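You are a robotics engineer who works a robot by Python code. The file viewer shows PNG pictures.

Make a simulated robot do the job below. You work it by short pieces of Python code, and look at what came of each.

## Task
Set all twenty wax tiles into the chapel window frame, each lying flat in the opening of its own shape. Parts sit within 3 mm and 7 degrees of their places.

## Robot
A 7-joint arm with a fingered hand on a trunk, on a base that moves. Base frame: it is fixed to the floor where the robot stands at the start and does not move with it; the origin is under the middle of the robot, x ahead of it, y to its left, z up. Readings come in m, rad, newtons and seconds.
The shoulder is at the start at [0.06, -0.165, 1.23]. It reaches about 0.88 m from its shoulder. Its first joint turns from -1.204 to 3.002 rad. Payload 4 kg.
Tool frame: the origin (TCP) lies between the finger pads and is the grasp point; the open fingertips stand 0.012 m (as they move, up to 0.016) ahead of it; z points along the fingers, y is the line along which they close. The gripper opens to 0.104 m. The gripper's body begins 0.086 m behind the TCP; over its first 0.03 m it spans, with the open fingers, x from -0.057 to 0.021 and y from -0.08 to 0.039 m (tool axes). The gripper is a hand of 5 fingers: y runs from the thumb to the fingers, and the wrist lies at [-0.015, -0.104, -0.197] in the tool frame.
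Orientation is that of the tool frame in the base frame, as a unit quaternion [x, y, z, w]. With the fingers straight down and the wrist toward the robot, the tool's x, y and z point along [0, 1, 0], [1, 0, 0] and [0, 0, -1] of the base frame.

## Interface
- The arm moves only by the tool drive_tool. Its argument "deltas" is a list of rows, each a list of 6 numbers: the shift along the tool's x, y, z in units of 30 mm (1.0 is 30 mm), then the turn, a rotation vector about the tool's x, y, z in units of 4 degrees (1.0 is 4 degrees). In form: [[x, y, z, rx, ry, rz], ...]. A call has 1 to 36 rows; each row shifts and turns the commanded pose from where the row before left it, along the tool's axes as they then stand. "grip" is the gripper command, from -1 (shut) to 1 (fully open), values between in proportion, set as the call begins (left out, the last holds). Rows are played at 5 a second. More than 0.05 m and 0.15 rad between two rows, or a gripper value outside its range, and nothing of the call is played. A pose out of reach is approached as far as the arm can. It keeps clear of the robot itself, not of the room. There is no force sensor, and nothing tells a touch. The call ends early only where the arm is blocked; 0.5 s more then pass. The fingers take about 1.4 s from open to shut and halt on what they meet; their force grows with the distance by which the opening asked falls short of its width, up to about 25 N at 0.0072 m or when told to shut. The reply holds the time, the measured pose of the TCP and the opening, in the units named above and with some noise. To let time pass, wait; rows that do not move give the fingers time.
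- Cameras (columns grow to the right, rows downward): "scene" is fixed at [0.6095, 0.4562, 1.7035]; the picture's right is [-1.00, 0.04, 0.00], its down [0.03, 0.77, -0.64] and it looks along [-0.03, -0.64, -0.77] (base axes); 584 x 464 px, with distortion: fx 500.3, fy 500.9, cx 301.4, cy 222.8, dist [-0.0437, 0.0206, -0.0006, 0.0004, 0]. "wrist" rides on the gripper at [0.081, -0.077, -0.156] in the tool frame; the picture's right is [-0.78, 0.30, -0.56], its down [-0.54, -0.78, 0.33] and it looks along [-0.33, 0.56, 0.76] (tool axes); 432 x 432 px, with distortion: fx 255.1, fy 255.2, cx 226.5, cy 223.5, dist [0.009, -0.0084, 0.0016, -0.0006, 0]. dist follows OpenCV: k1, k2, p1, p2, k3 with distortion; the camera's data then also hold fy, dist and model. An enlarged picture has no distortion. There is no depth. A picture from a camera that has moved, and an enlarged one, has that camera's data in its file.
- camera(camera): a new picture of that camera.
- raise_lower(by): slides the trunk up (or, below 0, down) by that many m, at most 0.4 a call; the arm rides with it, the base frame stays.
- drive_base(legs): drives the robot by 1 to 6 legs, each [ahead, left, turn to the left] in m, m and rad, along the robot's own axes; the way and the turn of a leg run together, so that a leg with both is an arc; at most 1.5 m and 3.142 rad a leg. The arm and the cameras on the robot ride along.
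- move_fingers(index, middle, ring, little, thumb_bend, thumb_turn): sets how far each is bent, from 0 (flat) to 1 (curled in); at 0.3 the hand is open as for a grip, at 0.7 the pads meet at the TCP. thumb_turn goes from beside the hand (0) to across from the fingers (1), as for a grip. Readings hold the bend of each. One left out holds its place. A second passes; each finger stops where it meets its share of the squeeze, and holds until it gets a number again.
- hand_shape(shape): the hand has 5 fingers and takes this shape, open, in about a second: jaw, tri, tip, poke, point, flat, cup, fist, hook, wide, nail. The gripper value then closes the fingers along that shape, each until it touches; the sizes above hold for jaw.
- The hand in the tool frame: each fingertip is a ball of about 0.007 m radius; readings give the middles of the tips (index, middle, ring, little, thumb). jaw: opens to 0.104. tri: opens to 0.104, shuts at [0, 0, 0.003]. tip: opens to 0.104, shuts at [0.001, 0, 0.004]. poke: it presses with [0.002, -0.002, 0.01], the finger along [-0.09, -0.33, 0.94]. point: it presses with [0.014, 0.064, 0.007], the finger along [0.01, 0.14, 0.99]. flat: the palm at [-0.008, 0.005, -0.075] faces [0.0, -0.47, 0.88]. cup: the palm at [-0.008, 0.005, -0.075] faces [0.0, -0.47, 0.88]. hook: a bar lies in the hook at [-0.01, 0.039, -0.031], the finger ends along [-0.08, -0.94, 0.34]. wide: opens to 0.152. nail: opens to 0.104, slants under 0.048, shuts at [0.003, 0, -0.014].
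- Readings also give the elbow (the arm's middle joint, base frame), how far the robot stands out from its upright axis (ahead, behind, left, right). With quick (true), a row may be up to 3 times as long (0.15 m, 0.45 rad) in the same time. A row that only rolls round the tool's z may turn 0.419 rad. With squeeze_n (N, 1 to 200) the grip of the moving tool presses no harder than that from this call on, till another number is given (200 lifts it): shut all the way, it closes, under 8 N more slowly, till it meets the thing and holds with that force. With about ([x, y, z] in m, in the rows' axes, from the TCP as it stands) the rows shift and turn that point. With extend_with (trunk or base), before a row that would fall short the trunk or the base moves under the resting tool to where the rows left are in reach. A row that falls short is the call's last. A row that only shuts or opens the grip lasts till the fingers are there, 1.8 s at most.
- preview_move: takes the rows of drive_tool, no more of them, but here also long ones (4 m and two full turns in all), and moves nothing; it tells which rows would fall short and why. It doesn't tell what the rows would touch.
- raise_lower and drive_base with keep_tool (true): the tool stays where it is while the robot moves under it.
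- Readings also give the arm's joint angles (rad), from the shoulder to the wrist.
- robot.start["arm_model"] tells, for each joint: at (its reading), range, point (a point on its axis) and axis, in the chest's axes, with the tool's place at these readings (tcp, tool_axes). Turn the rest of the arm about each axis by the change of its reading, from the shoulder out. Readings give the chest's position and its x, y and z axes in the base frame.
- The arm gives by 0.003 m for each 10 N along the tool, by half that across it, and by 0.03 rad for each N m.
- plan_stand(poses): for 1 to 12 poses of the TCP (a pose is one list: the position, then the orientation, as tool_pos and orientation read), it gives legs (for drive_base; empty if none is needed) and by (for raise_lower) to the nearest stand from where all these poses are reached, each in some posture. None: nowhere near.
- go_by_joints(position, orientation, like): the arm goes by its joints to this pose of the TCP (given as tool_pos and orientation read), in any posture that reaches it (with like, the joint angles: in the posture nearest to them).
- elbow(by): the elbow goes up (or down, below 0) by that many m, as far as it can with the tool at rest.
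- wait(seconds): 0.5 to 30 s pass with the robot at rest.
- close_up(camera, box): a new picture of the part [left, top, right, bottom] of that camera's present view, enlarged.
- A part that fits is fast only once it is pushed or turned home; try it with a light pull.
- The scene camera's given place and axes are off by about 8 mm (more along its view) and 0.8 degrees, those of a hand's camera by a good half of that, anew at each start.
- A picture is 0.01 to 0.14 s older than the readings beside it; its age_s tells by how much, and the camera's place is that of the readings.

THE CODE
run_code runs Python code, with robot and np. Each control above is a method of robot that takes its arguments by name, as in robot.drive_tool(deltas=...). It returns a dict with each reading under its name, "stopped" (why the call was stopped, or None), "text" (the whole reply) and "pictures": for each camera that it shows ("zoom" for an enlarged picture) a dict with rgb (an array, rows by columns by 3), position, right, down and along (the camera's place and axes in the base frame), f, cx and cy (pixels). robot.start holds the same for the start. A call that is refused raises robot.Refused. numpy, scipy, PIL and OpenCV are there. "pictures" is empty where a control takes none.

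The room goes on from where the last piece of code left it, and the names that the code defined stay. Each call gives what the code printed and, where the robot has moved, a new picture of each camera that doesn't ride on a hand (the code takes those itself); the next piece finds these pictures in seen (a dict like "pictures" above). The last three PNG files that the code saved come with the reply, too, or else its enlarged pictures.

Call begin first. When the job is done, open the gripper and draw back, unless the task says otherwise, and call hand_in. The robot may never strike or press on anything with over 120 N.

Request:
begin()

```text
The code runs in /workdir/runs/start0.
clock: 0.0
tool_pos: [0.3032, -0.4247, 1.1472]
orientation: [0.707, 0.707, 0.001, -0.001]
grip_width: 0.1039
shape: jaw
bend: [0.3, 0.3, 0.3, 0.3, 0.3, 0.97]
fingertips: [[0.0058, 0.0577, 0.0025], [-0.0109, 0.0594, 0.0051], [-0.0282, 0.0591, -0.0003], [-0.0433, 0.0576, -0.0198], [0.0, -0.0588, 0.0023]]
joint angles: [-0.318, 1.052, 1.23, 2.238, 1.459, -1.902, 0.178]
elbow: [0.0175, -0.4707, 1.084]
trunk travel left (down, up): [-0.725, 0.185]
robot x, y, heading: [0.003, 0.0016, 0.005]
stands out: [0.38, 0.24, 0.24, 0.54]
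chest position: [0.0001, -0.0051, 1.2306]
chest axes: [[1.0, 0.0, -0.0005], [0.0, 1.0, 0.0039], [0.0005, -0.0039, 1.0]]
at 0 s; pictures: scene
```

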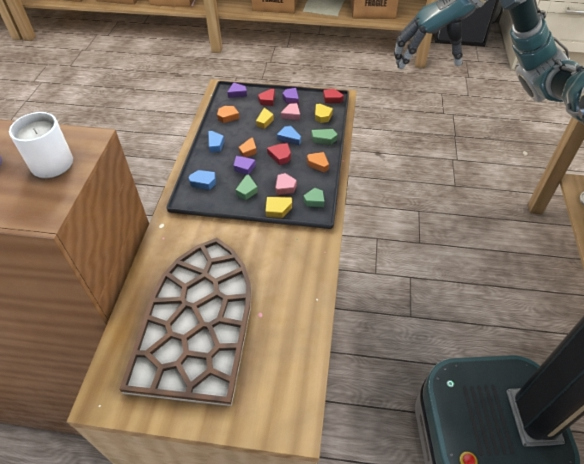

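```python
import json, os
s=robot.start
for k,v in s.items():
    if k!='pictures': print(k, v)
for k,v in s['pictures'].items():
    print(k,{a:(b if a!='rgb' else b.shape) for a,b in v.items()})
r1=robot.close_up(camera='scene',box=[160,60,360,240])
r2=robot.close_up(camera='scene',box=[90,225,290,415])
print(r1['text'])
for k,v in r1['pictures'].items():
    print(k,{a:(b if a!='rgb' else b.shape) for a,b in v.items()})
```

```text
stopped None
text clock: 0.0
tool_pos: [0.3032, -0.4247, 1.1472]
orientation: [0.707, 0.707, 0.001, -0.001]
grip_width: 0.1039
shape: jaw
bend: [0.3, 0.3, 0.3, 0.3, 0.3, 0.97]
fingertips: [[0.0058, 0.0577, 0.0025], [-0.0109, 0.0594, 0.0051], [-0.0282, 0.0591, -0.0003], [-0.0433, 0.0576, -0.0198], [0.0, -0.0588, 0.0023]]
joint angles: [-0.318, 1.052, 1.23, 2.238, 1.459, -1.902, 0.178]
elbow: [0.0175, -0.4707, 1.084]
trunk travel left (down, up): [-0.725, 0.185]
robot x, y, heading: [0.003, 0.0016, 0.005]
stands out: [0.38, 0.24, 0.24, 0.54]
chest position: [0.0001, -0.0051, 1.2306]
chest axes: [[1.0, 0.0, -0.0005], [0.0, 1.0, 0.0039], [0.0005, -0.0039, 1.0]]
clock 0.0
tool_pos [0.3032, -0.4247, 1.1472]
orientation [0.707, 0.707, 0.001, -0.001]
grip_width 0.1039
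shape jaw
bend [0.3, 0.3, 0.3, 0.3, 0.3, 0.97]
fingertips [[0.0058, 0.0577, 0.0025], [-0.0109, 0.0594, 0.0051], [-0.0282, 0.0591, -0.0003], [-0.0433, 0.0576, -0.0198], [0.0, -0.0588, 0.0023]]
joint angles [-0.318, 1.052, 1.23, 2.238, 1.459, -1.902, 0.178]
elbow [0.0175, -0.4707, 1.084]
trunk travel left (down, up) [-0.725, 0.185]
robot x, y, heading [0.003, 0.0016, 0.005]
stands out [0.38, 0.24, 0.24, 0.54]
chest position [0.0001, -0.0051, 1.2306]
chest axes [[1.0, 0.0, -0.0005], [0.0, 1.0, 0.0039], [0.0005, -0.0039, 1.0]]
arm_model {'at': [-0.31817, 1.05296, 1.22976, 2.23681, 1.4591, -1.90276, 0.1782], 'range': [[-1.15192, 2.96706], [-0.40143, 2.56563], [-2.56563, 2.56563], [0.03491, 2.51327], [-2.86234, 2.86234], [-2.00713, 2.00713], [-3.00197, 3.00197]], 'point': [[0.0594, -0.0901, 0.0003], [0.0594, -0.1601, 0.0006], [0.0436, -0.249, -0.047], [0.0183, -0.4655, -0.1447], [0.0789, -0.4672, -0.0598], [0.1978, -0.4295, 0.1185], [0.2309, -0.4298, 0.0746]], 'axis': [[0.0, -1.0, 0.0039], [-0.95, 0.0012, 0.3124], [-0.1547, -0.8707, -0.4669], [-0.8044, -0.1633, 0.5711], [0.5465, 0.1732, 0.8193], [0.1417, -0.9834, 0.1133], [0.6022, -0.0053, -0.7983]], 'slides': [False, False, False, False, False, False, False], 'tcp': [0.3023, -0.4158, -0.0788], 'tool_axes': [[-0.0002, 1.0, -0.0067], [1.0, 0.0002, 0.0005], [0.0005, -0.0067, -1.0]]}
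scene {'position': array([0.6095, 0.4562, 1.7035]), 'right': array([-0.9991,  0.0419,  0.    ]), 'down': array([ 0.0323,  0.7705, -0.6366]), 'along': array([-0.0267, -0.6361, -0.7712]), 'f': 500.3, 'cx': 301.4, 'cy': 222.8, 'fy': 500.9, 'dist': array([-0.0437,  0.0206, -0.0006,  0.0004,  0.    ]), 'model': 'radial', 'age_s': 0.091, 'rgb': (464, 584, 3)}
wrist {'position': array([ 0.2251, -0.3427,  1.304 ]), 'right': array([ 0.2955, -0.7765,  0.5565]), 'down': array([-0.7766, -0.5345, -0.3335]), 'along': array([ 0.5564, -0.3336, -0.7609]), 'f': 255.1, 'cx': 226.5, 'cy': 223.5, 'fy': 255.2, 'dist': array([ 0.009 , -0.0084,  0.0016, -0.0006,  0.    ]), 'model': 'radial', 'age_s': 0.119, 'rgb': (432, 432, 3)}
2.55 times; it has an f, cx and cy of its own
zoom {'position': array([0.6095, 0.4562, 1.7035]), 'right': array([-0.9991,  0.0419,  0.    ]), 'down': array([ 0.0323,  0.7705, -0.6366]), 'along': array([-0.0267, -0.6361, -0.7712]), 'f': 1277.3, 'cx': 398.7, 'cy': 418.0, 'age_s': 0.091, 'rgb': (462, 584, 3)}
at 0 s; pictures: 002_zoom.png, 003_zoom.png
```

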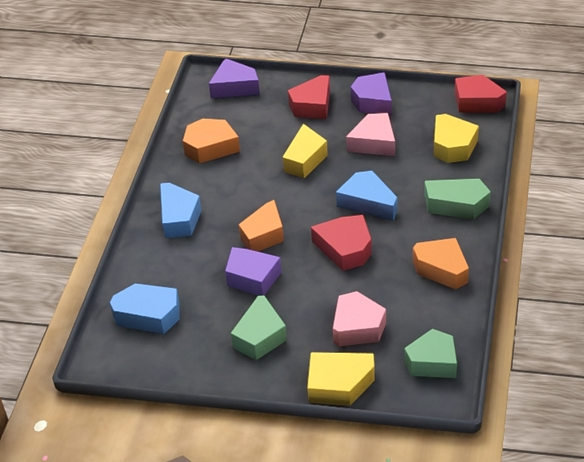

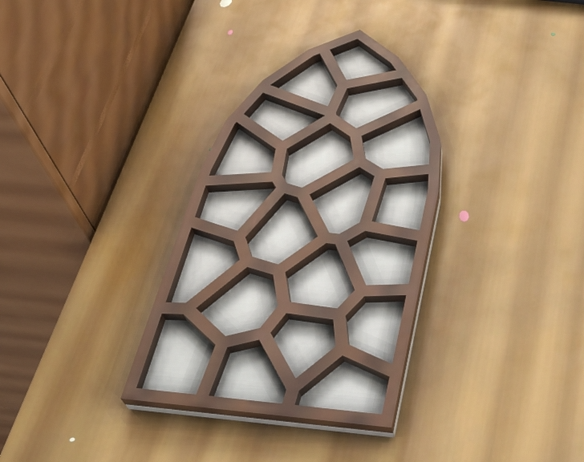

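```python
import cv2, pickle, time
from PIL import Image
from scipy.spatial.transform import Rotation as Rot
np.set_printoptions(precision=4,suppress=True,linewidth=160)
print(os.getcwd(), os.listdir('.'))
def save(name,rgb,scale=1):
    if scale!=1: rgb=cv2.resize(rgb,None,fx=scale,fy=scale,interpolation=cv2.INTER_CUBIC)
    Image.fromarray(np.ascontiguousarray(rgb)).save(name)
r=robot.camera(camera='wrist')
print(r['text']); print([k for k in r])
save('w.png',r['pictures']['wrist']['rgb'],2)
print([a for a in dir(robot) if not a.startswith('_')])
```

```text
/workdir/runs/start0 ['now.json', '.link', '.new', '.mark', '.shown', 'printed.txt', 'pics']
taken
['stopped', 'text', 'taken', 'pictures']
['Refused', 'start']
at 0 s; pictures: w.png
```

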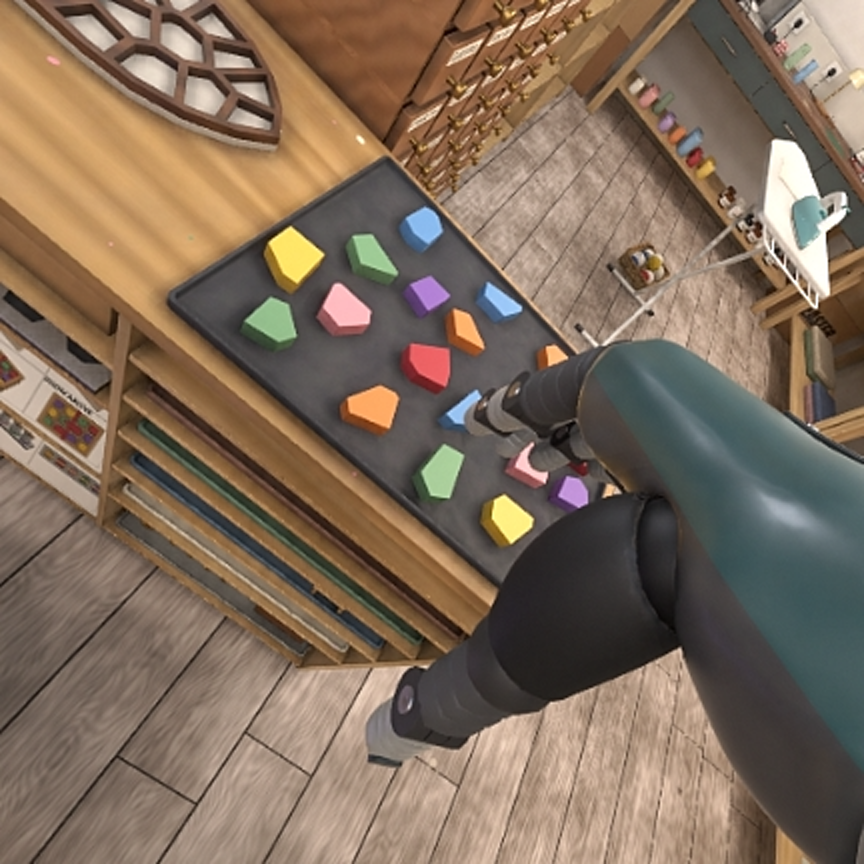

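```python
def Kof(p): return np.array([[p['f'],0,p['cx']],[0,p.get('fy',p['f']),p['cy']],[0,0,1.]])
def Rof(p):
    R=np.array([p['right'],p['down'],p['along']],float).T
    U,_,Vt=np.linalg.svd(R); return U@Vt
def rays(p,uv):
    uv=np.array(uv,float).reshape(-1,1,2)
    n=cv2.undistortPoints(uv,Kof(p),np.array(p.get('dist',np.zeros(5)),float)).reshape(-1,2)
    d=np.c_[n,np.ones(len(n))]@Rof(p).T
    return d/np.linalg.norm(d,axis=1)[:,None]
def onz(p,uv,z):
    d=rays(p,uv); o=np.array(p['position'])
    return o+d*((z-o[2])/d[:,2])[:,None]
def proj(p,X):
    X=np.array(X,float).reshape(-1,3)
    c=(X-np.array(p['position']))@Rof(p)
    uv,_=cv2.projectPoints(c,np.zeros(3),np.zeros(3),Kof(p),np.array(p.get('dist',np.zeros(5)),float))
    return uv.reshape(-1,2)
def tri(obs):
    A=np.zeros((3,3));b=np.zeros(3);L=[]
    for p,uv in obs:
        d=rays(p,uv)[0];M=np.eye(3)-np.outer(d,d);A+=M;b+=M@p['position'];L.append((M,p['position']))
    X=np.linalg.solve(A,b)
    return X,[float(np.linalg.norm(M@(X-o))) for M,o in L]
W0=r['pictures']['wrist'];S0=robot.start['pictures']['scene']
for a,b in [((85,148),(333,225)),((193,78),(167,209)),((139,71),(216.5,237)),((180,70),(162,226)),((27,30),(261,314))]:
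    print(tri([(W0,a),(S0,b)]))
print({a:b for a,b in W0.items() if a!='rgb'})
print(open('now.json').read()[:600]); print(os.listdir('pics'))
```

```text
(array([ 0.5107, -0.2276,  0.8617]), [0.0017569350426506287, 0.001756935042650355])
(array([ 0.8804, -0.2917,  0.863 ]), [0.0019183193314420844, 0.0019183193314420547])
(array([ 0.76  , -0.1981,  0.8691]), [0.0025247718945107965, 0.00252477189451073])
(array([ 0.8891, -0.2533,  0.8498]), [0.0014493578529242628, 0.0014493578529242315])
(array([ 0.6647, -0.0187,  0.8551]), [0.0027951932346224704, 0.0027951932346223078])
{'position': array([ 0.2251, -0.3427,  1.304 ]), 'right': array([ 0.2955, -0.7765,  0.5565]), 'down': array([-0.7766, -0.5345, -0.3335]), 'along': array([ 0.5564, -0.3336, -0.7609]), 'f': 255.1, 'cx': 226.5, 'cy': 223.5, 'fy': 255.2, 'dist': array([ 0.009 , -0.0084,  0.0016, -0.0006,  0.    ]), 'model': 'radial', 'age_s': 0.119}
{"scene": "pics/001_scene"}
['001_scene.png', '000_scene.png', '003_zoom.json', '004_wrist.json', '002_zoom.json', '000_wrist.json', '000_scene.json', '004_wrist.png', '000_wrist.png', '003_zoom.png', '002_zoom.png', '001_scene.json']
at 0 s; pictures: none, as the robot has not moved
```

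```python
def rectify(p,z,x0,x1,y0,y1,res=0.001):
    # image: columns = -y (from y1 to y0), rows = -x (from x1 to x0): view from above with robot at the bottom
    ys=np.arange(y1,y0,-res);xs=np.arange(x1,x0,-res)
    Y,X=np.meshgrid(ys,xs)
    P=np.c_[X.ravel(),Y.ravel(),np.full(X.size,z)]
    c=(P-np.array(p['position']))@Rof(p)
    xn=c[:,0]/c[:,2];yn=c[:,1]/c[:,2]
    k1,k2,p1,p2,k3=p.get('dist',np.zeros(5))
    r2=xn*xn+yn*yn;g=1+k1*r2+k2*r2*r2
    xd=xn*g+2*p1*xn*yn+p2*(r2+2*xn*xn);yd=yn*g+p1*(r2+2*yn*yn)+2*p2*xn*yn
    u=(p['f']*xd+p['cx']).reshape(X.shape).astype(np.float32);v=(p.get('fy',p['f'])*yd+p['cy']).reshape(X.shape).astype(np.float32)
    u[(c[:,2]<=0).reshape(X.shape)]=-1
    return cv2.remap(p['rgb'],u,v,cv2.INTER_CUBIC)
def grid(im,x1,y1,res,step=0.1):
    im=im.copy();H,Wd=im.shape[:2]
    for x in np.arange(np.floor(x1/step)*step,x1-H*res,-step):
        v=int(round((x1-x)/res));cv2.line(im,(0,v),(Wd,v),(0,255,255),1);cv2.putText(im,'%.2f'%x,(2,v-2),0,0.4,(255,255,255),1)
    for y in np.arange(np.floor(y1/step)*step,y1-Wd*res,-step):
        u=int(round((y1-y)/res));cv2.line(im,(u,0),(u,H),(0,255,255),1);cv2.putText(im,'%.2f'%y,(u+2,12),0,0.4,(255,255,255),1)
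    return im
im=rectify(S0,0.86,0.2,1.2,-0.95,0.45)
save('plan.png',grid(im,1.2,0.45,0.001))
```

```text
at 0 s; pictures: plan.png
```

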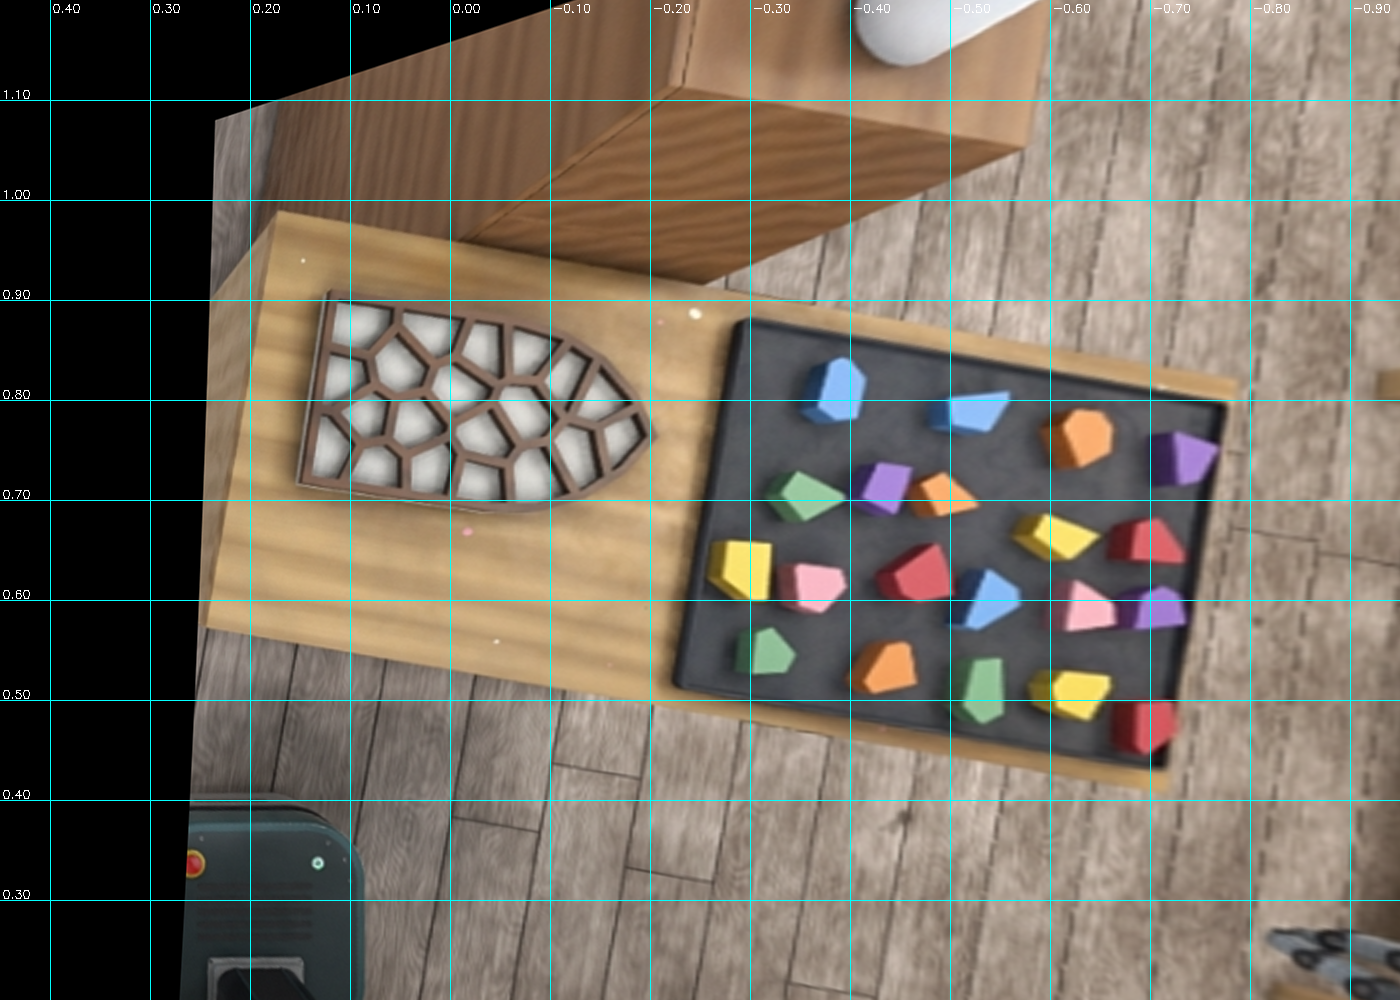

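```python
print(os.cpu_count())
AM=robot.start['arm_model']
A_at=np.array(AM['at']);A_rng=np.array(AM['range']);A_pt=np.array(AM['point']);A_ax=np.array(AM['axis']);A_ax/=np.linalg.norm(A_ax,axis=1)[:,None]
A_tcp=np.array(AM['tcp']);A_R=np.array(AM['tool_axes']).T
U,_,Vt=np.linalg.svd(A_R);A_R=U@Vt
def rodr(a,t):
    K=np.array([[0,-a[2],a[1]],[a[2],0,-a[0]],[-a[1],a[0],0]]);return np.eye(3)+np.sin(t)*K+(1-np.cos(t))*K@K
def fk(q,full=False):
    R=np.eye(3);t=np.zeros(3);pts=[];axs=[]
    for i in range(7):
        pts.append(R@A_pt[i]+t);axs.append(R@A_ax[i])
        Ri=rodr(A_ax[i],q[i]-A_at[i])
        t=R@(A_pt[i]-Ri@A_pt[i])+t;R=R@Ri
    p=R@A_tcp+t
    if full: return p,R@A_R,np.array(pts),np.array(axs)
    return p,R@A_R
p,R,pts,axs=fk(np.zeros(7),True)
print(p,R,pts,axs,sep='\n')
def Ryaw(psi):
    return Rot.from_euler('z',psi).as_matrix()@np.array([[0,1,0],[1,0,0],[0,0,-1.]])
def quat(R): return Rot.from_matrix(R).as_quat()
poses=[list(np.r_[x,y,0.88,quat(Ryaw(0))]) for x,y in [(0.88,0.1),(0.72,0.13),(0.76,-0.17),(0.8,-0.38),(0.75,-0.7),(0.47,-0.68),(0.55,-0.3)]]
print(robot.plan_stand(poses=poses)['text'])
```

```text
2
[ 0.0244 -0.1485 -0.8799]
[[ 0.0001  0.7989 -0.6014]
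 [ 1.     -0.0024 -0.0031]
 [-0.0039 -0.6014 -0.7989]]
[[ 0.0594 -0.0901  0.0003]
 [ 0.0594 -0.1601  0.0006]
 [ 0.0594 -0.1605 -0.1015]
 [ 0.0795 -0.1614 -0.3395]
 [ 0.0595 -0.1618 -0.4419]
 [ 0.0596 -0.1626 -0.6595]
 [ 0.0596 -0.1628 -0.7145]]
[[ 0.     -1.      0.0039]
 [-1.     -0.     -0.0005]
 [ 0.0004 -0.0038 -1.    ]
 [ 0.     -1.      0.0038]
 [ 0.0005 -0.0039 -1.    ]
 [-0.0001 -1.      0.0039]
 [ 0.0005 -0.004  -1.    ]]
legs: [[0.225, -0.15, 0.0], [0.0, 0.0, 0.524]]
by: 0.1
at 0 s; pictures: scene
```

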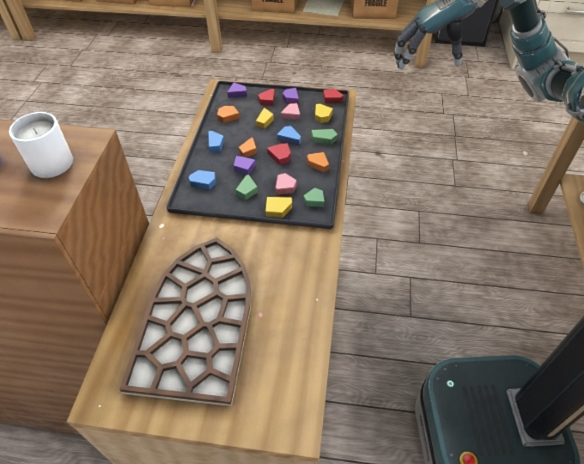

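```python
Z_p,Z_R,Z_pts,Z_axs=fk(np.zeros(7),True)
SH=np.array([0.0594,-0.1601,0.0006])
Wt=Z_R.T@(Z_pts[5]-Z_p)
def wrap(a): return (a+np.pi)%(2*np.pi)-np.pi
Ry=lambda t:rodr([0,1,0],t);Rz=lambda t:rodr([0,0,1],t);Rx=lambda t:rodr([1,0,0],t)
_q4=np.linspace(0.13,2.513,400);_w=np.array([np.array([0.02,0,-0.34])+Ry(-t)@np.array([-0.02,0,-0.32]) for t in _q4]);_d=np.linalg.norm(_w,axis=1)
def ik_all(p,R,ns=48):
    # p,R in chest frame
    Wp=p+R@Wt-SH;d=np.linalg.norm(Wp)
    if d>_d[0] or d<_d[-1]: return np.zeros((0,7)),np.zeros((0,3))
    q4=np.interp(-d,-_d,_q4);w=np.array([0.02,0,-0.34])+Ry(-q4)@np.array([-0.02,0,-0.32])
    a=w/np.linalg.norm(w);b=Wp/d;v=np.cross(a,b);R0=rodr(v/np.linalg.norm(v),np.arctan2(np.linalg.norm(v),a@b))
    Ru=Rot.from_rotvec(np.linspace(0,2*np.pi,ns,endpoint=False)[:,None]*b)*Rot.from_matrix(R0)
    e=-Ru.as_euler('YXZ')
    Rw=(Ru*Rot.from_matrix(Ry(-q4))).inv()*Rot.from_matrix(R@Z_R.T)
    f=-Rw.as_euler('ZYZ')
    el=Ru.apply([0.02,0,-0.34])+SH
    Q=[];E=[]
    for e_ in (e,np.c_[wrap(e[:,0]+np.pi),wrap(np.pi-e[:,1]),wrap(e[:,2]+np.pi)]):
        for f_ in (f,np.c_[wrap(f[:,0]+np.pi),-f[:,1],wrap(f[:,2]+np.pi)]):
            Q.append(np.c_[e_,np.full(ns,q4),f_]);E.append(el)
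    Q=np.vstack(Q);E=np.vstack(E)
    ok=np.all((Q>A_rng[:,0])&(Q<A_rng[:,1]),axis=1)
    return Q[ok],E[ok]
Q,E=ik_all(A_tcp,A_R,200);print(Q[np.argmin(np.abs(Q-A_at).sum(1))],A_at)
def margin(Q): return np.minimum(Q-A_rng[:,0],A_rng[:,1]-Q).min(1)
for H in (1.15,1.23,1.31,1.39):
  print('H',H)
  for dx,dy in [(0.35,-0.165),(0.5,-0.165),(0.62,-0.165),(0.5,0.1),(0.62,0.1),(0.35,-0.45),(0.5,-0.45),(0.62,-0.45),(0.62,0.25),(0.35,-0.6)]:
    s=''
    for psi in range(-180,180,10):
        Q,E=ik_all(np.array([dx,dy,0.875-H]),Ryaw(np.radians(psi)))
        ok=(margin(Q)>0.12)&(Q[:,5]<0)&(E[:,2]+H>1.0)&(Q[:,3]>0.35)&(E[:,1]<-0.1) if len(Q) else np.zeros(0,bool)
        s+=('#' if ok.any() else '.') if psi else ('O' if ok.any() else 'o')
    print('  ',dx,dy,s)
```

```text
[-0.3164  1.0558  1.2303  2.2367  1.4624 -1.9044  0.1789] [-0.3182  1.053   1.2298  2.2368  1.4591 -1.9028  0.1782]
H 1.15
   0.35 -0.165 ########..........o.....############
   0.5 -0.165 ####....##########O#################
   0.62 -0.165 ....##############O#############....
   0.5 0.1 ##.........#######O#################
   0.62 0.1 .............#####O############.....
   0.35 -0.45 ##################O#################
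   0.5 -0.45 ##################O#################
   0.62 -0.45 .....#############O######...........
   0.62 0.25 ..................o...###...........
   0.35 -0.6 ##################O#################
H 1.23
   0.35 -0.165 ########....#.....o...##############
   0.5 -0.165 ####....##########O#################
   0.62 -0.165 ....##############O############.....
   0.5 0.1 #..........#######O#################
   0.62 0.1 .............#####O###########......
   0.35 -0.45 ##################O#################
   0.5 -0.45 ##################O#################
   0.62 -0.45 ......############O#####............
   0.62 0.25 ..................o.................
   0.35 -0.6 ##################O#################
H 1.31
   0.35 -0.165 ########...#######O#################
   0.5 -0.165 ###.....##########O#################
   0.62 -0.165 ......############O##########.......
   0.5 0.1 ...........#######O################.
   0.62 0.1 ..............####O#########........
   0.35 -0.45 ##################O#################
   0.5 -0.45 ##################O#########........
   0.62 -0.45 .......###########O###..............
   0.62 0.25 ..................o.................
   0.35 -0.6 ##################O#######........##
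H 1.39
   0.35 -0.165 ##################O#################
   0.5 -0.165 ##....############O#################
   0.62 -0.165 ........##########O########.........
   0.5 0.1 .............#####O##############...
   0.62 0.1 ................##O#######..........
   0.35 -0.45 ##################O#################
   0.5 -0.45 ...###############O#######..........
   0.62 -0.45 ..........########O#................
   0.62 0.25 ..................o.................
   0.35 -0.6 .#################O####.............
at 0 s; pictures: none, as the robot has not moved
```

```python
t0=time.time()
r=robot.raise_lower(by=0.07);print(r['text'],time.time()-t0)
r=robot.drive_base(legs=[[0.20,-0.035,-0.172]]);print(r['text'],time.time()-t0)
w=robot.camera(camera='wrist')['pictures']['wrist'];save('w.png',w['rgb'],2);print(time.time()-t0)
```

```text
clock: 1.4
tool_pos: [0.3038, -0.4253, 1.2156]
orientation: [0.707, 0.707, 0.001, -0.002]
grip_width: 0.1039
shape: jaw
bend: [0.3, 0.3, 0.3, 0.3, 0.3, 0.97]
fingertips: [[0.0058, 0.0577, 0.0025], [-0.0109, 0.0594, 0.0051], [-0.0282, 0.0591, -0.0003], [-0.0433, 0.0576, -0.0198], [0.0, -0.0588, 0.0023]]
joint angles: [-0.319, 1.058, 1.23, 2.234, 1.463, -1.902, 0.18]
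elbow: [0.0183, -0.4685, 1.1539]
trunk travel left (down, up): [-0.795, 0.115]
robot x, y, heading: [0.003, 0.0016, 0.005]
stands out: [0.38, 0.24, 0.24, 0.541]
chest position: [0.0004, -0.0057, 1.2977]
chest axes: [[1.0, 0.0, -0.0005], [0.0, 1.0, 0.004], [0.0005, -0.004, 1.0]] 0.799018144607544
clock: 3.6
tool_pos: [0.4216, -0.5229, 1.2177]
orientation: [0.765, 0.644, 0.0, -0.001]
grip_width: 0.1039
shape: jaw
bend: [0.3, 0.3, 0.3, 0.3, 0.3, 0.97]
fingertips: [[0.0058, 0.0577, 0.0025], [-0.0109, 0.0594, 0.0051], [-0.0282, 0.0591, -0.0003], [-0.0433, 0.0576, -0.0198], [0.0, -0.0588, 0.0023]]
joint angles: [-0.318, 1.059, 1.232, 2.234, 1.464, -1.904, 0.183]
elbow: [0.1311, -0.5172, 1.1514]
trunk travel left (down, up): [-0.793, 0.117]
robot x, y, heading: [0.1969, -0.0497, -0.174]
stands out: [0.38, 0.24, 0.24, 0.541]
chest position: [0.1946, -0.0579, 1.2974]
chest axes: [[0.9853, -0.1711, -0.0008], [0.1711, 0.9853, 0.0041], [0.0001, -0.0041, 1.0]] 1.941206932067871
3.6400656700134277
at 4 s; pictures: scene, w.png
```

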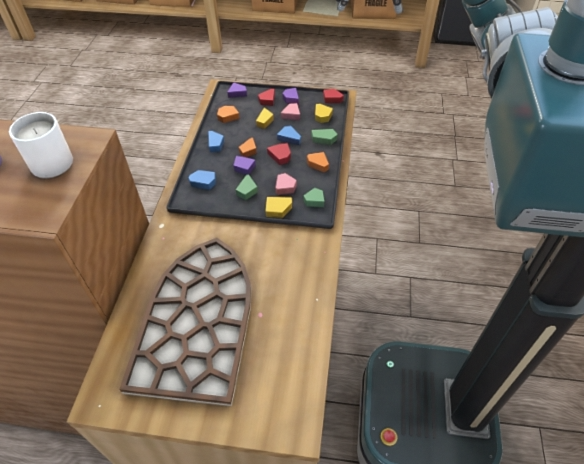

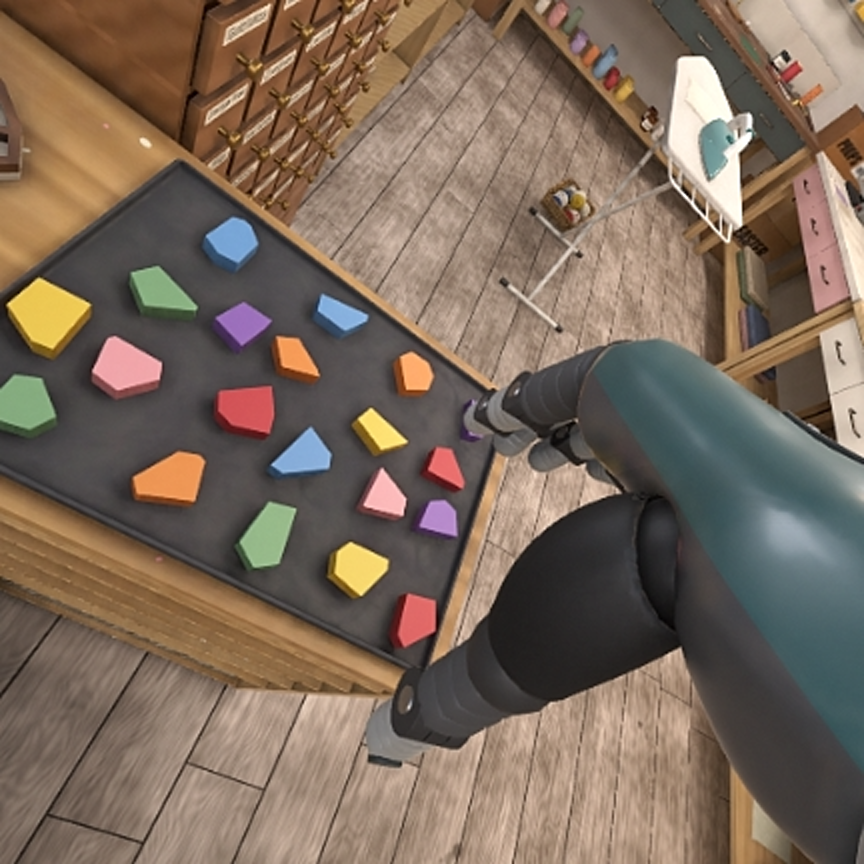

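```python
ST={}
def upd(r):
    if 'tool_pos' in r:
        ST.update({k:v for k,v in r.items() if k not in('pictures','text')})
        ST['p']=np.array(r['tool_pos']);ST['R']=Rot.from_quat(r['orientation']).as_matrix()
    if r.get('stopped'): print('STOPPED:',r['stopped'])
    return r
for i in range(5):
    r=upd(robot.wait(seconds=0.5))
    w=robot.camera(camera='wrist')['pictures']['wrist']
    print(r['tool_pos'],r['orientation'],r['joint angles'],r['chest position'],w['position'],w['along'], ST['R'].T@(w['position']-ST['p']))
print(list(r.keys()))
r=upd(robot.drive_tool(deltas=[[0,0,0,0,0,0]]));print(r['text'],list(r['pictures']))
```

```text
[0.4214, -0.5227, 1.2179] [0.765, 0.644, 0.0, -0.001] [-0.318, 1.059, 1.232, 2.234, 1.464, -1.904, 0.183] [0.1945, -0.0579, 1.2974] [ 0.3573 -0.4292  1.3737] [ 0.4904 -0.4232 -0.7618] [ 0.0814 -0.0793 -0.1556]
[0.4215, -0.5227, 1.2179] [0.765, 0.644, 0.0, -0.001] [-0.318, 1.059, 1.232, 2.234, 1.464, -1.904, 0.183] [0.1946, -0.0579, 1.2974] [ 0.3573 -0.4292  1.3737] [ 0.4905 -0.4232 -0.7618] [ 0.0814 -0.0794 -0.1556]
[0.4214, -0.5227, 1.2179] [0.765, 0.644, 0.0, -0.001] [-0.318, 1.059, 1.232, 2.234, 1.464, -1.904, 0.183] [0.1945, -0.0579, 1.2974] [ 0.3573 -0.4292  1.3737] [ 0.4905 -0.4232 -0.7618] [ 0.0814 -0.0793 -0.1556]
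[0.4214, -0.5227, 1.2179] [0.765, 0.644, 0.0, -0.001] [-0.318, 1.059, 1.232, 2.234, 1.464, -1.904, 0.183] [0.1945, -0.0578, 1.2974] [ 0.3572 -0.4292  1.3737] [ 0.4904 -0.4232 -0.7618] [ 0.0814 -0.0794 -0.1556]
[0.4214, -0.5227, 1.2179] [0.765, 0.644, 0.0, -0.001] [-0.318, 1.059, 1.232, 2.234, 1.464, -1.904, 0.183] [0.1945, -0.0578, 1.2974] [ 0.3572 -0.4292  1.3737] [ 0.4904 -0.4232 -0.7618] [ 0.0814 -0.0794 -0.1556]
['stopped', 'text', 'clock', 'tool_pos', 'orientation', 'grip_width', 'shape', 'bend', 'fingertips', 'joint angles', 'elbow', 'trunk travel left (down, up)', 'robot x, y, heading', 'stands out', 'chest position', 'chest axes', 'pictures']
clock: 7.0
tool_pos: [0.4201, -0.5203, 1.218]
orientation: [0.766, 0.643, 0.0, -0.001]
grip_width: 0.1039
shape: jaw
bend: [0.3, 0.3, 0.3, 0.3, 0.3, 0.97]
fingertips: [[0.0058, 0.0577, 0.0025], [-0.0109, 0.0594, 0.0051], [-0.0282, 0.0591, -0.0003], [-0.0433, 0.0576, -0.0198], [0.0, -0.0588, 0.0023]]
joint angles: [-0.318, 1.059, 1.234, 2.239, 1.468, -1.908, 0.188]
elbow: [0.1311, -0.5172, 1.1514]
joints allow a turn about the tool's z of: [1.047, -1.571]
trunk travel left (down, up): [-0.793, 0.117]
robot x, y, heading: [0.1972, -0.0498, -0.176]
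stands out: [0.379, 0.24, 0.24, 0.541]
chest position: [0.1945, -0.0578, 1.2974]
chest axes: [[0.9852, -0.1711, -0.0005], [0.1711, 0.9852, 0.004], [-0.0002, -0.004, 1.0]] []
at 7 s; pictures: scene
```

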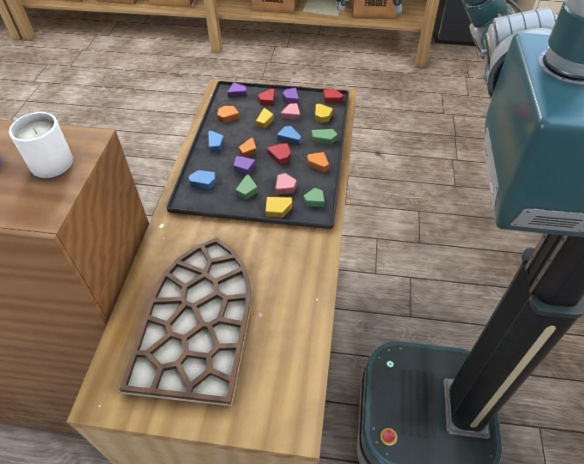

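```python
def show(r):
    w=robot.camera(camera='wrist')['pictures']['wrist']
    q=np.array(r['joint angles']);p,R=fk(q);C=np.array(r['chest axes']).T;pf=np.array(r['chest position'])+C@p
    print(r['clock'],r['tool_pos'],r['orientation'],r['joint angles'],'fk',pf,'cam',w['position'],w['along'], ST['R'].T@(w['position']-ST['p']))
for d in [[0]*6,[0]*6,[0]*6,[0,0.5,0,0,0,0],[0]*6,[0,-0.5,0,0,0,0],[0]*6,[0.05,0,0,0,0,0],[0.05,0,0,0,0,0],[-0.1,0,0,0,0,0]]:
    r=upd(robot.drive_tool(deltas=[d]));print(d,end=' ');show(r)
```

```text
[0, 0, 0, 0, 0, 0] 7.3 [0.42, -0.5204, 1.2181] [0.765, 0.644, 0.0, -0.001] [-0.318, 1.059, 1.234, 2.239, 1.468, -1.908, 0.188] fk [ 0.4204 -0.5169  1.2188] cam [ 0.357  -0.428   1.3739] [ 0.4911 -0.423  -0.7616] [ 0.0805 -0.0781 -0.1556]
[0, 0, 0, 0, 0, 0] 7.6 [0.4201, -0.5204, 1.2181] [0.765, 0.644, 0.0, -0.001] [-0.318, 1.059, 1.234, 2.239, 1.468, -1.908, 0.188] fk [ 0.4204 -0.5169  1.2188] cam [ 0.357  -0.428   1.3739] [ 0.491  -0.4228 -0.7617] [ 0.0805 -0.0782 -0.1556]
[0, 0, 0, 0, 0, 0] 7.9 [0.4201, -0.5204, 1.2181] [0.765, 0.644, 0.0, -0.001] [-0.318, 1.059, 1.234, 2.239, 1.468, -1.908, 0.188] fk [ 0.4204 -0.5169  1.2188] cam [ 0.357  -0.428   1.3739] [ 0.4911 -0.4228 -0.7617] [ 0.0805 -0.0782 -0.1556]
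[0, 0.5, 0, 0, 0, 0] 8.5 [0.4349, -0.5238, 1.2177] [0.765, 0.644, -0.001, -0.002] [-0.391, 1.101, 1.229, 2.215, 1.468, -1.827, 0.202] fk [ 0.4354 -0.5198  1.2179] cam [ 0.3713 -0.4306  1.3747] [ 0.4873 -0.4218 -0.7645] [ 0.0812 -0.0792 -0.1566]
[0, 0, 0, 0, 0, 0] 8.8 [0.4345, -0.5238, 1.2179] [0.765, 0.644, -0.001, -0.001] [-0.389, 1.1, 1.23, 2.217, 1.466, -1.827, 0.201] fk [ 0.435  -0.5199  1.2186] cam [ 0.3709 -0.4308  1.3739] [ 0.489  -0.4237 -0.7625] [ 0.0808 -0.079  -0.1558]
[0, -0.5, 0, 0, 0, 0] 9.5 [0.4195, -0.5208, 1.2183] [0.765, 0.643, 0.002, 0.0] [-0.463, 1.082, 1.323, 2.238, 1.503, -1.831, 0.195] fk [ 0.4186 -0.5161  1.2196] cam [ 0.3564 -0.4279  1.3747] [ 0.4901 -0.4237 -0.7617] [ 0.0811 -0.0777 -0.1564]
[0, 0, 0, 0, 0, 0] 9.7 [0.4208, -0.5209, 1.2179] [0.765, 0.643, 0.001, -0.001] [-0.463, 1.082, 1.323, 2.238, 1.503, -1.831, 0.195] fk [ 0.4205 -0.517   1.2192] cam [ 0.3575 -0.4286  1.3738] [ 0.4902 -0.4215 -0.7629] [ 0.0805 -0.0783 -0.1557]
[0.05, 0, 0, 0, 0, 0] 10.2 [0.4203, -0.5185, 1.2181] [0.765, 0.644, 0.001, -0.001] [-0.489, 1.084, 1.335, 2.244, 1.508, -1.817, 0.201] fk [ 0.4199 -0.515   1.2203] cam [ 0.3572 -0.4264  1.3746] [ 0.4911 -0.4217 -0.7623] [ 0.0804 -0.0779 -0.1563]
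[0.05, 0, 0, 0, 0, 0] 10.9 [0.4207, -0.518, 1.2184] [0.765, 0.644, 0.0, -0.002] [-0.487, 1.086, 1.335, 2.244, 1.51, -1.817, 0.204] fk [ 0.4205 -0.5146  1.2211] cam [ 0.3576 -0.426   1.375 ] [ 0.4909 -0.4212 -0.7627] [ 0.0803 -0.0783 -0.1562]
[-0.1, 0, 0, 0, 0, 0] 11.4 [0.4194, -0.5211, 1.2195] [0.766, 0.643, 0.001, -0.002] [-0.487, 1.086, 1.337, 2.238, 1.508, -1.819, 0.197] fk [ 0.4198 -0.517   1.2214] cam [ 0.3573 -0.4287  1.376 ] [ 0.4908 -0.423  -0.7617] [ 0.0809 -0.0774 -0.156 ]
at 11 s; pictures: scene
```

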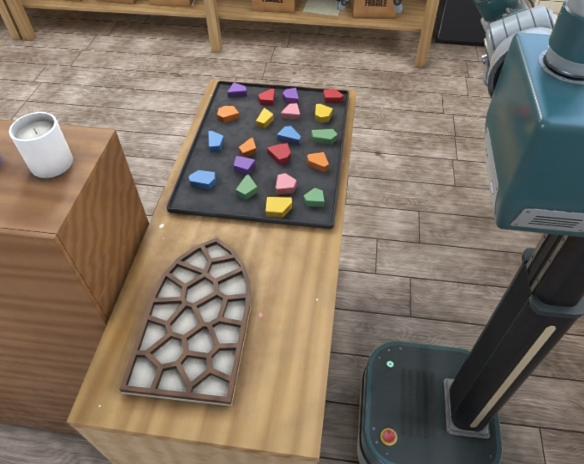

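```python
TH=-0.169
nT=np.array([np.cos(TH),np.sin(TH),0]);mT=np.array([-np.sin(TH),np.cos(TH),0]);ez=np.array([0,0,1.])
def T2B(a,b,z): return a*nT+b*mT+z*ez
def B2T(p): return np.array([np.dot(p,nT),np.dot(p,mT),p[2]])
def mkrows(p0,R0,p1,R1,ds=0.025,da=0.10,n=None):
    rv=Rot.from_matrix(R0.T@R1).as_rotvec()
    if n is None: n=max(1,int(np.ceil(max(np.linalg.norm(p1-p0)/ds,np.linalg.norm(rv)/da))))
    rows=[];R=R0.copy();dR=Rot.from_rotvec(rv/n).as_matrix()
    for i in range(n):
        rows.append([float(x) for x in np.r_[R.T@(p1-p0)/n/0.03,rv/n/np.radians(4)]]);R=R@dR
    return rows
def play(rows,**kw):
    r=None
    for i in range(0,len(rows),36):
        r=upd(robot.drive_tool(deltas=rows[i:i+36],**kw))
        if r['stopped']: break
    return r
def perr(p,R): return np.array(p)-ST['p'],Rot.from_matrix(R@ST['R'].T).as_rotvec()
def goto(p,R,ds=0.025,da=0.10,fix=0,check=False,**kw):
    p=np.array(p,float)
    rows=mkrows(ST['p'],ST['R'],p,R,ds,da)
    if check: print(robot.preview_move(deltas=rows[:36])['text']);return
    r=play(rows+[[0]*6],**kw)
    for i in range(fix):
        e,a=perr(p,R)
        if r['stopped'] or (np.linalg.norm(e)<0.0012 and np.linalg.norm(a)<0.006): break
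        r=play(mkrows(ST['p'],ST['R'],p,R,ds,da)+[[0]*6])
    e,a=perr(p,R)
    if np.linalg.norm(e)>0.004 or np.linalg.norm(a)>0.03: print('goto err',e,a,r['text'][-400:])
    return r
w=robot.camera(camera='wrist')['pictures']['wrist']
RC0=ST['R'].T@Rof(w);PC0=np.array([0.081,-0.0775,-0.156]);print(RC0.T)
def campose(pc,look,psi):
    # tool pose which puts the wrist camera at pc looking at 'look', nearest to the upright tool with yaw psi
    R0=Ryaw(psi);a=R0@RC0[:,2];b=np.array(look)-np.array(pc);b/=np.linalg.norm(b)
    v=np.cross(a,b);R=rodr(v/np.linalg.norm(v),np.arctan2(np.linalg.norm(v),a@b))@R0
    return np.array(pc)-R@PC0,R
p,R=campose(T2B(0.70,0.08,1.20),T2B(0.79,0.02,0.86),TH)
print(p,B2T(p),R);goto(p,R,check=True)
```

```text
[[-0.7747  0.2958 -0.5588]
 [-0.5364 -0.7753  0.3333]
 [-0.3347  0.558   0.7593]]
[ 0.7117 -0.0884  1.0146] [0.7164 0.0325 1.0146] [[ 0.2077  0.9304 -0.302 ]
 [ 0.9597 -0.1339  0.2472]
 [ 0.1896 -0.3412 -0.9207]]
would fall short: row 20, 21, 22, 23 (row 20: joint 1, 2 at its end (1 is at the shoulder); short by 0.017 m and 0.017 rad; another posture of the arm reaches the last pose; with extend_with the robot looks for a place from which the rows are in reach)
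fingertips at the last pose, as now bent (base frame): [[0.765, -0.089, 0.991], [0.762, -0.105, 0.986], [0.76, -0.123, 0.987], [0.761, -0.141, 1.002], [0.655, -0.08, 1.03]]
at 11 s; pictures: scene
```

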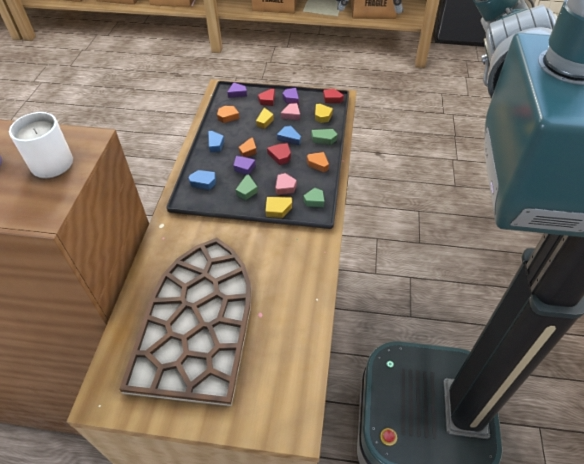

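```python
def chest():
    C=np.array(ST['chest axes']).T;U,_,Vt=np.linalg.svd(C);return np.array(ST['chest position']),U@Vt
def iks(p,R,ns=48):
    c,C=chest();Q,E=ik_all(C.T@(p-c),C.T@R,ns);return Q,E@C.T+c
Q,E=iks(p,R,36)
for q,e in zip(Q,E):
    if q[5]<0: print(q,B2T(e))
print(B2T(chest()[0]),B2T(ST['p']))
for f in (0.3,0.5,0.7):
    rows=mkrows(ST['p'],ST['R'],p,R);print(robot.preview_move(deltas=rows[:int(len(rows)*f)])['text'])
```

```text
[ 0.5251 -0.3191 -0.2039  1.7239 -0.1015 -1.9665  0.3243] [ 0.4378 -0.0736  1.0307]
[ 2.0546  0.1693 -2.4427  1.7239  1.7129 -0.5512  1.4852] [ 0.565  -0.2307  1.4418]
[ 1.9632  0.2619 -2.305   1.7239  1.5883 -0.6869  1.5039] [ 0.5713 -0.2597  1.413 ]
[ 1.8568  0.3407 -2.1553  1.7239  1.484  -0.8229  1.497 ] [ 0.575  -0.2838  1.3796]
[ 1.7359  0.4028 -1.9932  1.7239  1.3894 -0.9578  1.4736] [ 0.576  -0.3022  1.3426]
[ 1.6027  0.4453 -1.8202  1.7239  1.2987 -1.0904  1.4378] [ 0.5742 -0.3145  1.3032]
[ 1.4613  0.4657 -1.6399  1.7239  1.2081 -1.2197  1.3914] [ 0.5697 -0.3202  1.2625]
[ 1.3175  0.4629 -1.4573  1.7239  1.1148 -1.3446  1.335 ] [ 0.5626 -0.3192  1.2218]
[ 1.1776  0.4369 -1.2783  1.7239  1.0166 -1.4637  1.2682] [ 0.5532 -0.3115  1.1823]
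[ 1.0471  0.3894 -1.1077  1.7239  0.9112 -1.5756  1.1905] [ 0.5417 -0.2973  1.1452]
[ 0.9296  0.3229 -0.9486  1.7239  0.7968 -1.6783  1.101 ] [ 0.5285 -0.2771  1.1117]
[ 0.8269  0.2404 -0.8019  1.7239  0.6719 -1.7695  0.9988] [ 0.514  -0.2515  1.0827]
[ 0.7391  0.1449 -0.667   1.7239  0.5354 -1.8469  0.8836] [ 0.4986 -0.2212  1.0591]
[ 0.6657  0.0391 -0.5422  1.7239  0.3874 -1.9075  0.7558] [ 0.4828 -0.1872  1.0417]
[ 0.6059 -0.0748 -0.4251  1.7239  0.2295 -1.9489  0.6174] [ 0.4671 -0.1505  1.031 ]
[ 0.5591 -0.1948 -0.3134  1.7239  0.065  -1.9689  0.4719] [ 0.4519 -0.1122  1.0273]
[ 0.2004 -0.0243  1.2988] [ 0.5011 -0.4431  1.2195]
every row is in reach
fingertips at the last pose, as now bent (base frame): [[0.554, -0.412, 1.156], [0.552, -0.429, 1.154], [0.549, -0.446, 1.158], [0.546, -0.461, 1.176], [0.438, -0.398, 1.168]]
every row is in reach
fingertips at the last pose, as now bent (base frame): [[0.616, -0.317, 1.108], [0.614, -0.334, 1.105], [0.612, -0.351, 1.107], [0.61, -0.368, 1.125], [0.502, -0.304, 1.128]]
every row is in reach
fingertips at the last pose, as now bent (base frame): [[0.679, -0.222, 1.059], [0.676, -0.239, 1.055], [0.674, -0.256, 1.057], [0.673, -0.274, 1.074], [0.566, -0.211, 1.087]]
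at 11 s; pictures: scene
```

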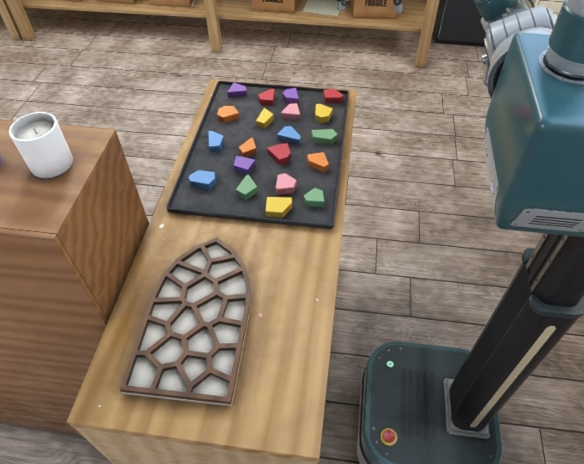

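```python
pt=T2B(0.64,-0.25,1.13);Rt=Ryaw(TH)
Q,E=iks(pt,Rt,36)
for q,e in zip(Q,E):
    if q[5]<0: print(q,B2T(e))
def fkb(q):
    c,C=chest();p,R,pts,_=fk(q,True);return c+C@p,C@R,pts@C.T+c
ok=(Q[:,5]<0)&(Q[:,1]<1.5)
i=np.argmin(np.abs(E[:,2]-1.2)+10*~ok);qt=Q[i];print('target',qt)
q0=np.array(ST['joint angles'])
for f in np.linspace(0,1,9):
    p_,R_,pts=fkb(q0+(qt-q0)*f);print(B2T(p_),R_[:,2],B2T(pts[3]))
```

```text
[ 2.5649  1.2749 -2.5528  2.3596  1.1506 -1.0522  1.1418] [ 0.3322 -0.5071  1.3804]
[ 2.0635  1.379  -1.9882  2.3596  1.1273 -1.2024  1.0653] [ 0.3352 -0.5152  1.3294]
[ 1.2296  1.3737 -1.0913  2.3596  1.0934 -1.3505  0.9886] [ 0.3406 -0.5147  1.278 ]
[ 0.7629  1.2646 -0.5613  2.3596  1.0491 -1.4957  0.9086] [ 0.3485 -0.5056  1.2277]
[ 0.5822  1.1221 -0.316   2.3596  0.9933 -1.6367  0.8224] [ 0.3585 -0.4881  1.1801]
[ 0.5064  0.97   -0.1734  2.3596  0.9243 -1.7721  0.7267] [ 0.3703 -0.4628  1.1366]
[ 0.4758  0.8144 -0.0726  2.3596  0.8395 -1.8998  0.6179] [ 0.3837 -0.4305  1.0985]
[-0.2603  2.4716 -0.0028  2.3596  1.05   -0.452   1.575 ] [ 0.3468 -0.3971  1.5502]
[-0.2685  2.315   0.0796  2.3596  1.1265 -0.5988  1.4221] [ 0.3394 -0.4348  1.5156]
[-0.3016  2.1596  0.1826  2.3596  1.1566 -0.7493  1.312 ] [ 0.3344 -0.4663  1.4749]
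[-0.3826  2.0078  0.3302  2.3596  1.1617 -0.9009  1.2221] [ 0.332  -0.4906  1.4294]
[-0.5767  1.8667  0.5888  2.3596  1.1506 -1.0522  1.1418] [ 0.3322 -0.5071  1.3804]
[-1.0781  1.7626  1.1534  2.3596  1.1273 -1.2024  1.0653] [ 0.3352 -0.5152  1.3294]
target [ 0.5822  1.1221 -0.316   2.3596  0.9933 -1.6367  0.8224]
[ 0.5008 -0.439   1.2214] [-0.0014 -0.0018 -1.    ] [ 0.1965 -0.4944  1.1716]
[ 0.5264 -0.4188  1.204 ] [-0.0071  0.0343 -0.9994] [ 0.2177 -0.4944  1.1633]
[ 0.5505 -0.3958  1.1892] [-0.0125  0.0584 -0.9982] [ 0.2394 -0.4942  1.1579]
[ 0.5724 -0.3709  1.1766] [-0.0169  0.0711 -0.9973] [ 0.2612 -0.4936  1.1552]
[ 0.5917 -0.345   1.1657] [-0.0194  0.0732 -0.9971] [ 0.2827 -0.4928  1.1553]
[ 0.6081 -0.319   1.1561] [-0.0194  0.0657 -0.9977] [ 0.3036 -0.4918  1.1582]
[ 0.6216 -0.2939  1.1473] [-0.0163  0.05   -0.9986] [ 0.3233 -0.4907  1.1636]
[ 0.6321 -0.2706  1.1389] [-0.0098  0.0274 -0.9996] [ 0.3417 -0.4896  1.1713]
[ 0.6399 -0.2498  1.1303] [-0.0002 -0.0006 -1.    ] [ 0.3585 -0.4886  1.1812]
at 11 s; pictures: none, as the robot has not moved
```

```python
r=upd(robot.go_by_joints(position=list(pt),orientation=list(quat(Rt)),like=list(qt)));print(r['text'])
goto(p,R,check=True)
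```

```text
clock: 14.6
tool_pos: [0.5907, -0.353, 1.1297]
orientation: [0.765, 0.644, 0.001, -0.001]
grip_width: 0.1038
shape: jaw
bend: [0.3, 0.3, 0.3, 0.3, 0.3, 0.97]
fingertips: [[0.0058, 0.0577, 0.0025], [-0.0109, 0.0594, 0.0051], [-0.0282, 0.0591, -0.0003], [-0.0433, 0.0576, -0.0198], [0.0, -0.0588, 0.0023]]
joint angles: [0.597, 1.112, -0.325, 2.368, 0.988, -1.656, 0.836]
elbow: [0.2755, -0.5405, 1.1801]
trunk travel left (down, up): [-0.793, 0.117]
robot x, y, heading: [0.1972, -0.0498, -0.176]
stands out: [0.517, 0.24, 0.24, 0.55]
chest position: [0.1957, -0.0566, 1.298]
chest axes: [[0.9852, -0.1711, -0.0017], [0.1711, 0.9852, 0.0032], [0.0011, -0.0034, 1.0]]
every row is in reach
fingertips at the last pose, as now bent (base frame): [[0.763, -0.091, 0.993], [0.76, -0.107, 0.988], [0.758, -0.124, 0.989], [0.759, -0.143, 1.004], [0.653, -0.081, 1.032]]
at 15 s; pictures: scene
```

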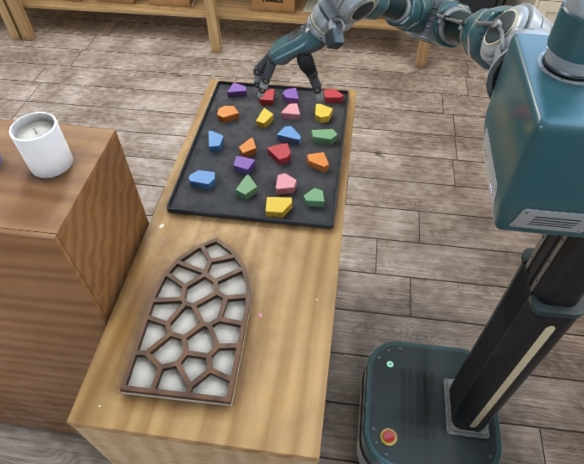

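```python
r=goto(p,R);print(r['text'])
t0=time.time()
w=robot.camera(camera='wrist')['pictures']['wrist'];save('w.png',w['rgb'],2);print(time.time()-t0)
z=robot.close_up(camera='wrist',box=[72,72,216,216]);print(z['text'],time.time()-t0);z=z['pictures']['zoom']
print({a:(b if a!='rgb' else b.shape) for a,b in z.items()});save('z.png',z['rgb'],2)
```

```text
clock: 17.8
tool_pos: [0.709, -0.0893, 1.0129]
orientation: [0.752, 0.629, -0.038, -0.196]
grip_width: 0.1038
shape: jaw
bend: [0.3, 0.3, 0.3, 0.3, 0.3, 0.97]
fingertips: [[0.0058, 0.0577, 0.0025], [-0.0109, 0.0594, 0.0051], [-0.0282, 0.0591, -0.0003], [-0.0433, 0.0576, -0.0198], [0.0, -0.0588, 0.0023]]
joint angles: [0.887, 0.3, -0.897, 1.749, 0.754, -1.724, 1.079]
elbow: [0.472, -0.3572, 1.0983]
joints allow a turn about the tool's z of: [2.269, -2.618]
trunk travel left (down, up): [-0.793, 0.117]
robot x, y, heading: [0.1972, -0.0498, -0.176]
stands out: [0.598, 0.24, 0.24, 0.325]
chest position: [0.197, -0.0551, 1.2979]
chest axes: [[0.9852, -0.1711, -0.0027], [0.1711, 0.9852, 0.0016], [0.0024, -0.002, 1.0]]
3.222738742828369
3.00 times; it has an f, cx and cy of its own 4.11326265335083
{'position': array([ 0.6992, -0.0387,  1.1992]), 'right': array([ 0.2853, -0.9213,  0.2639]), 'down': array([-0.9336, -0.3295, -0.1409]), 'along': array([ 0.2168, -0.2063, -0.9542]), 'f': 764.7, 'cx': 462.8, 'cy': 454.4, 'age_s': 0.098, 'rgb': (432, 432, 3)}
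at 18 s; pictures: scene, w.png, z.png
```

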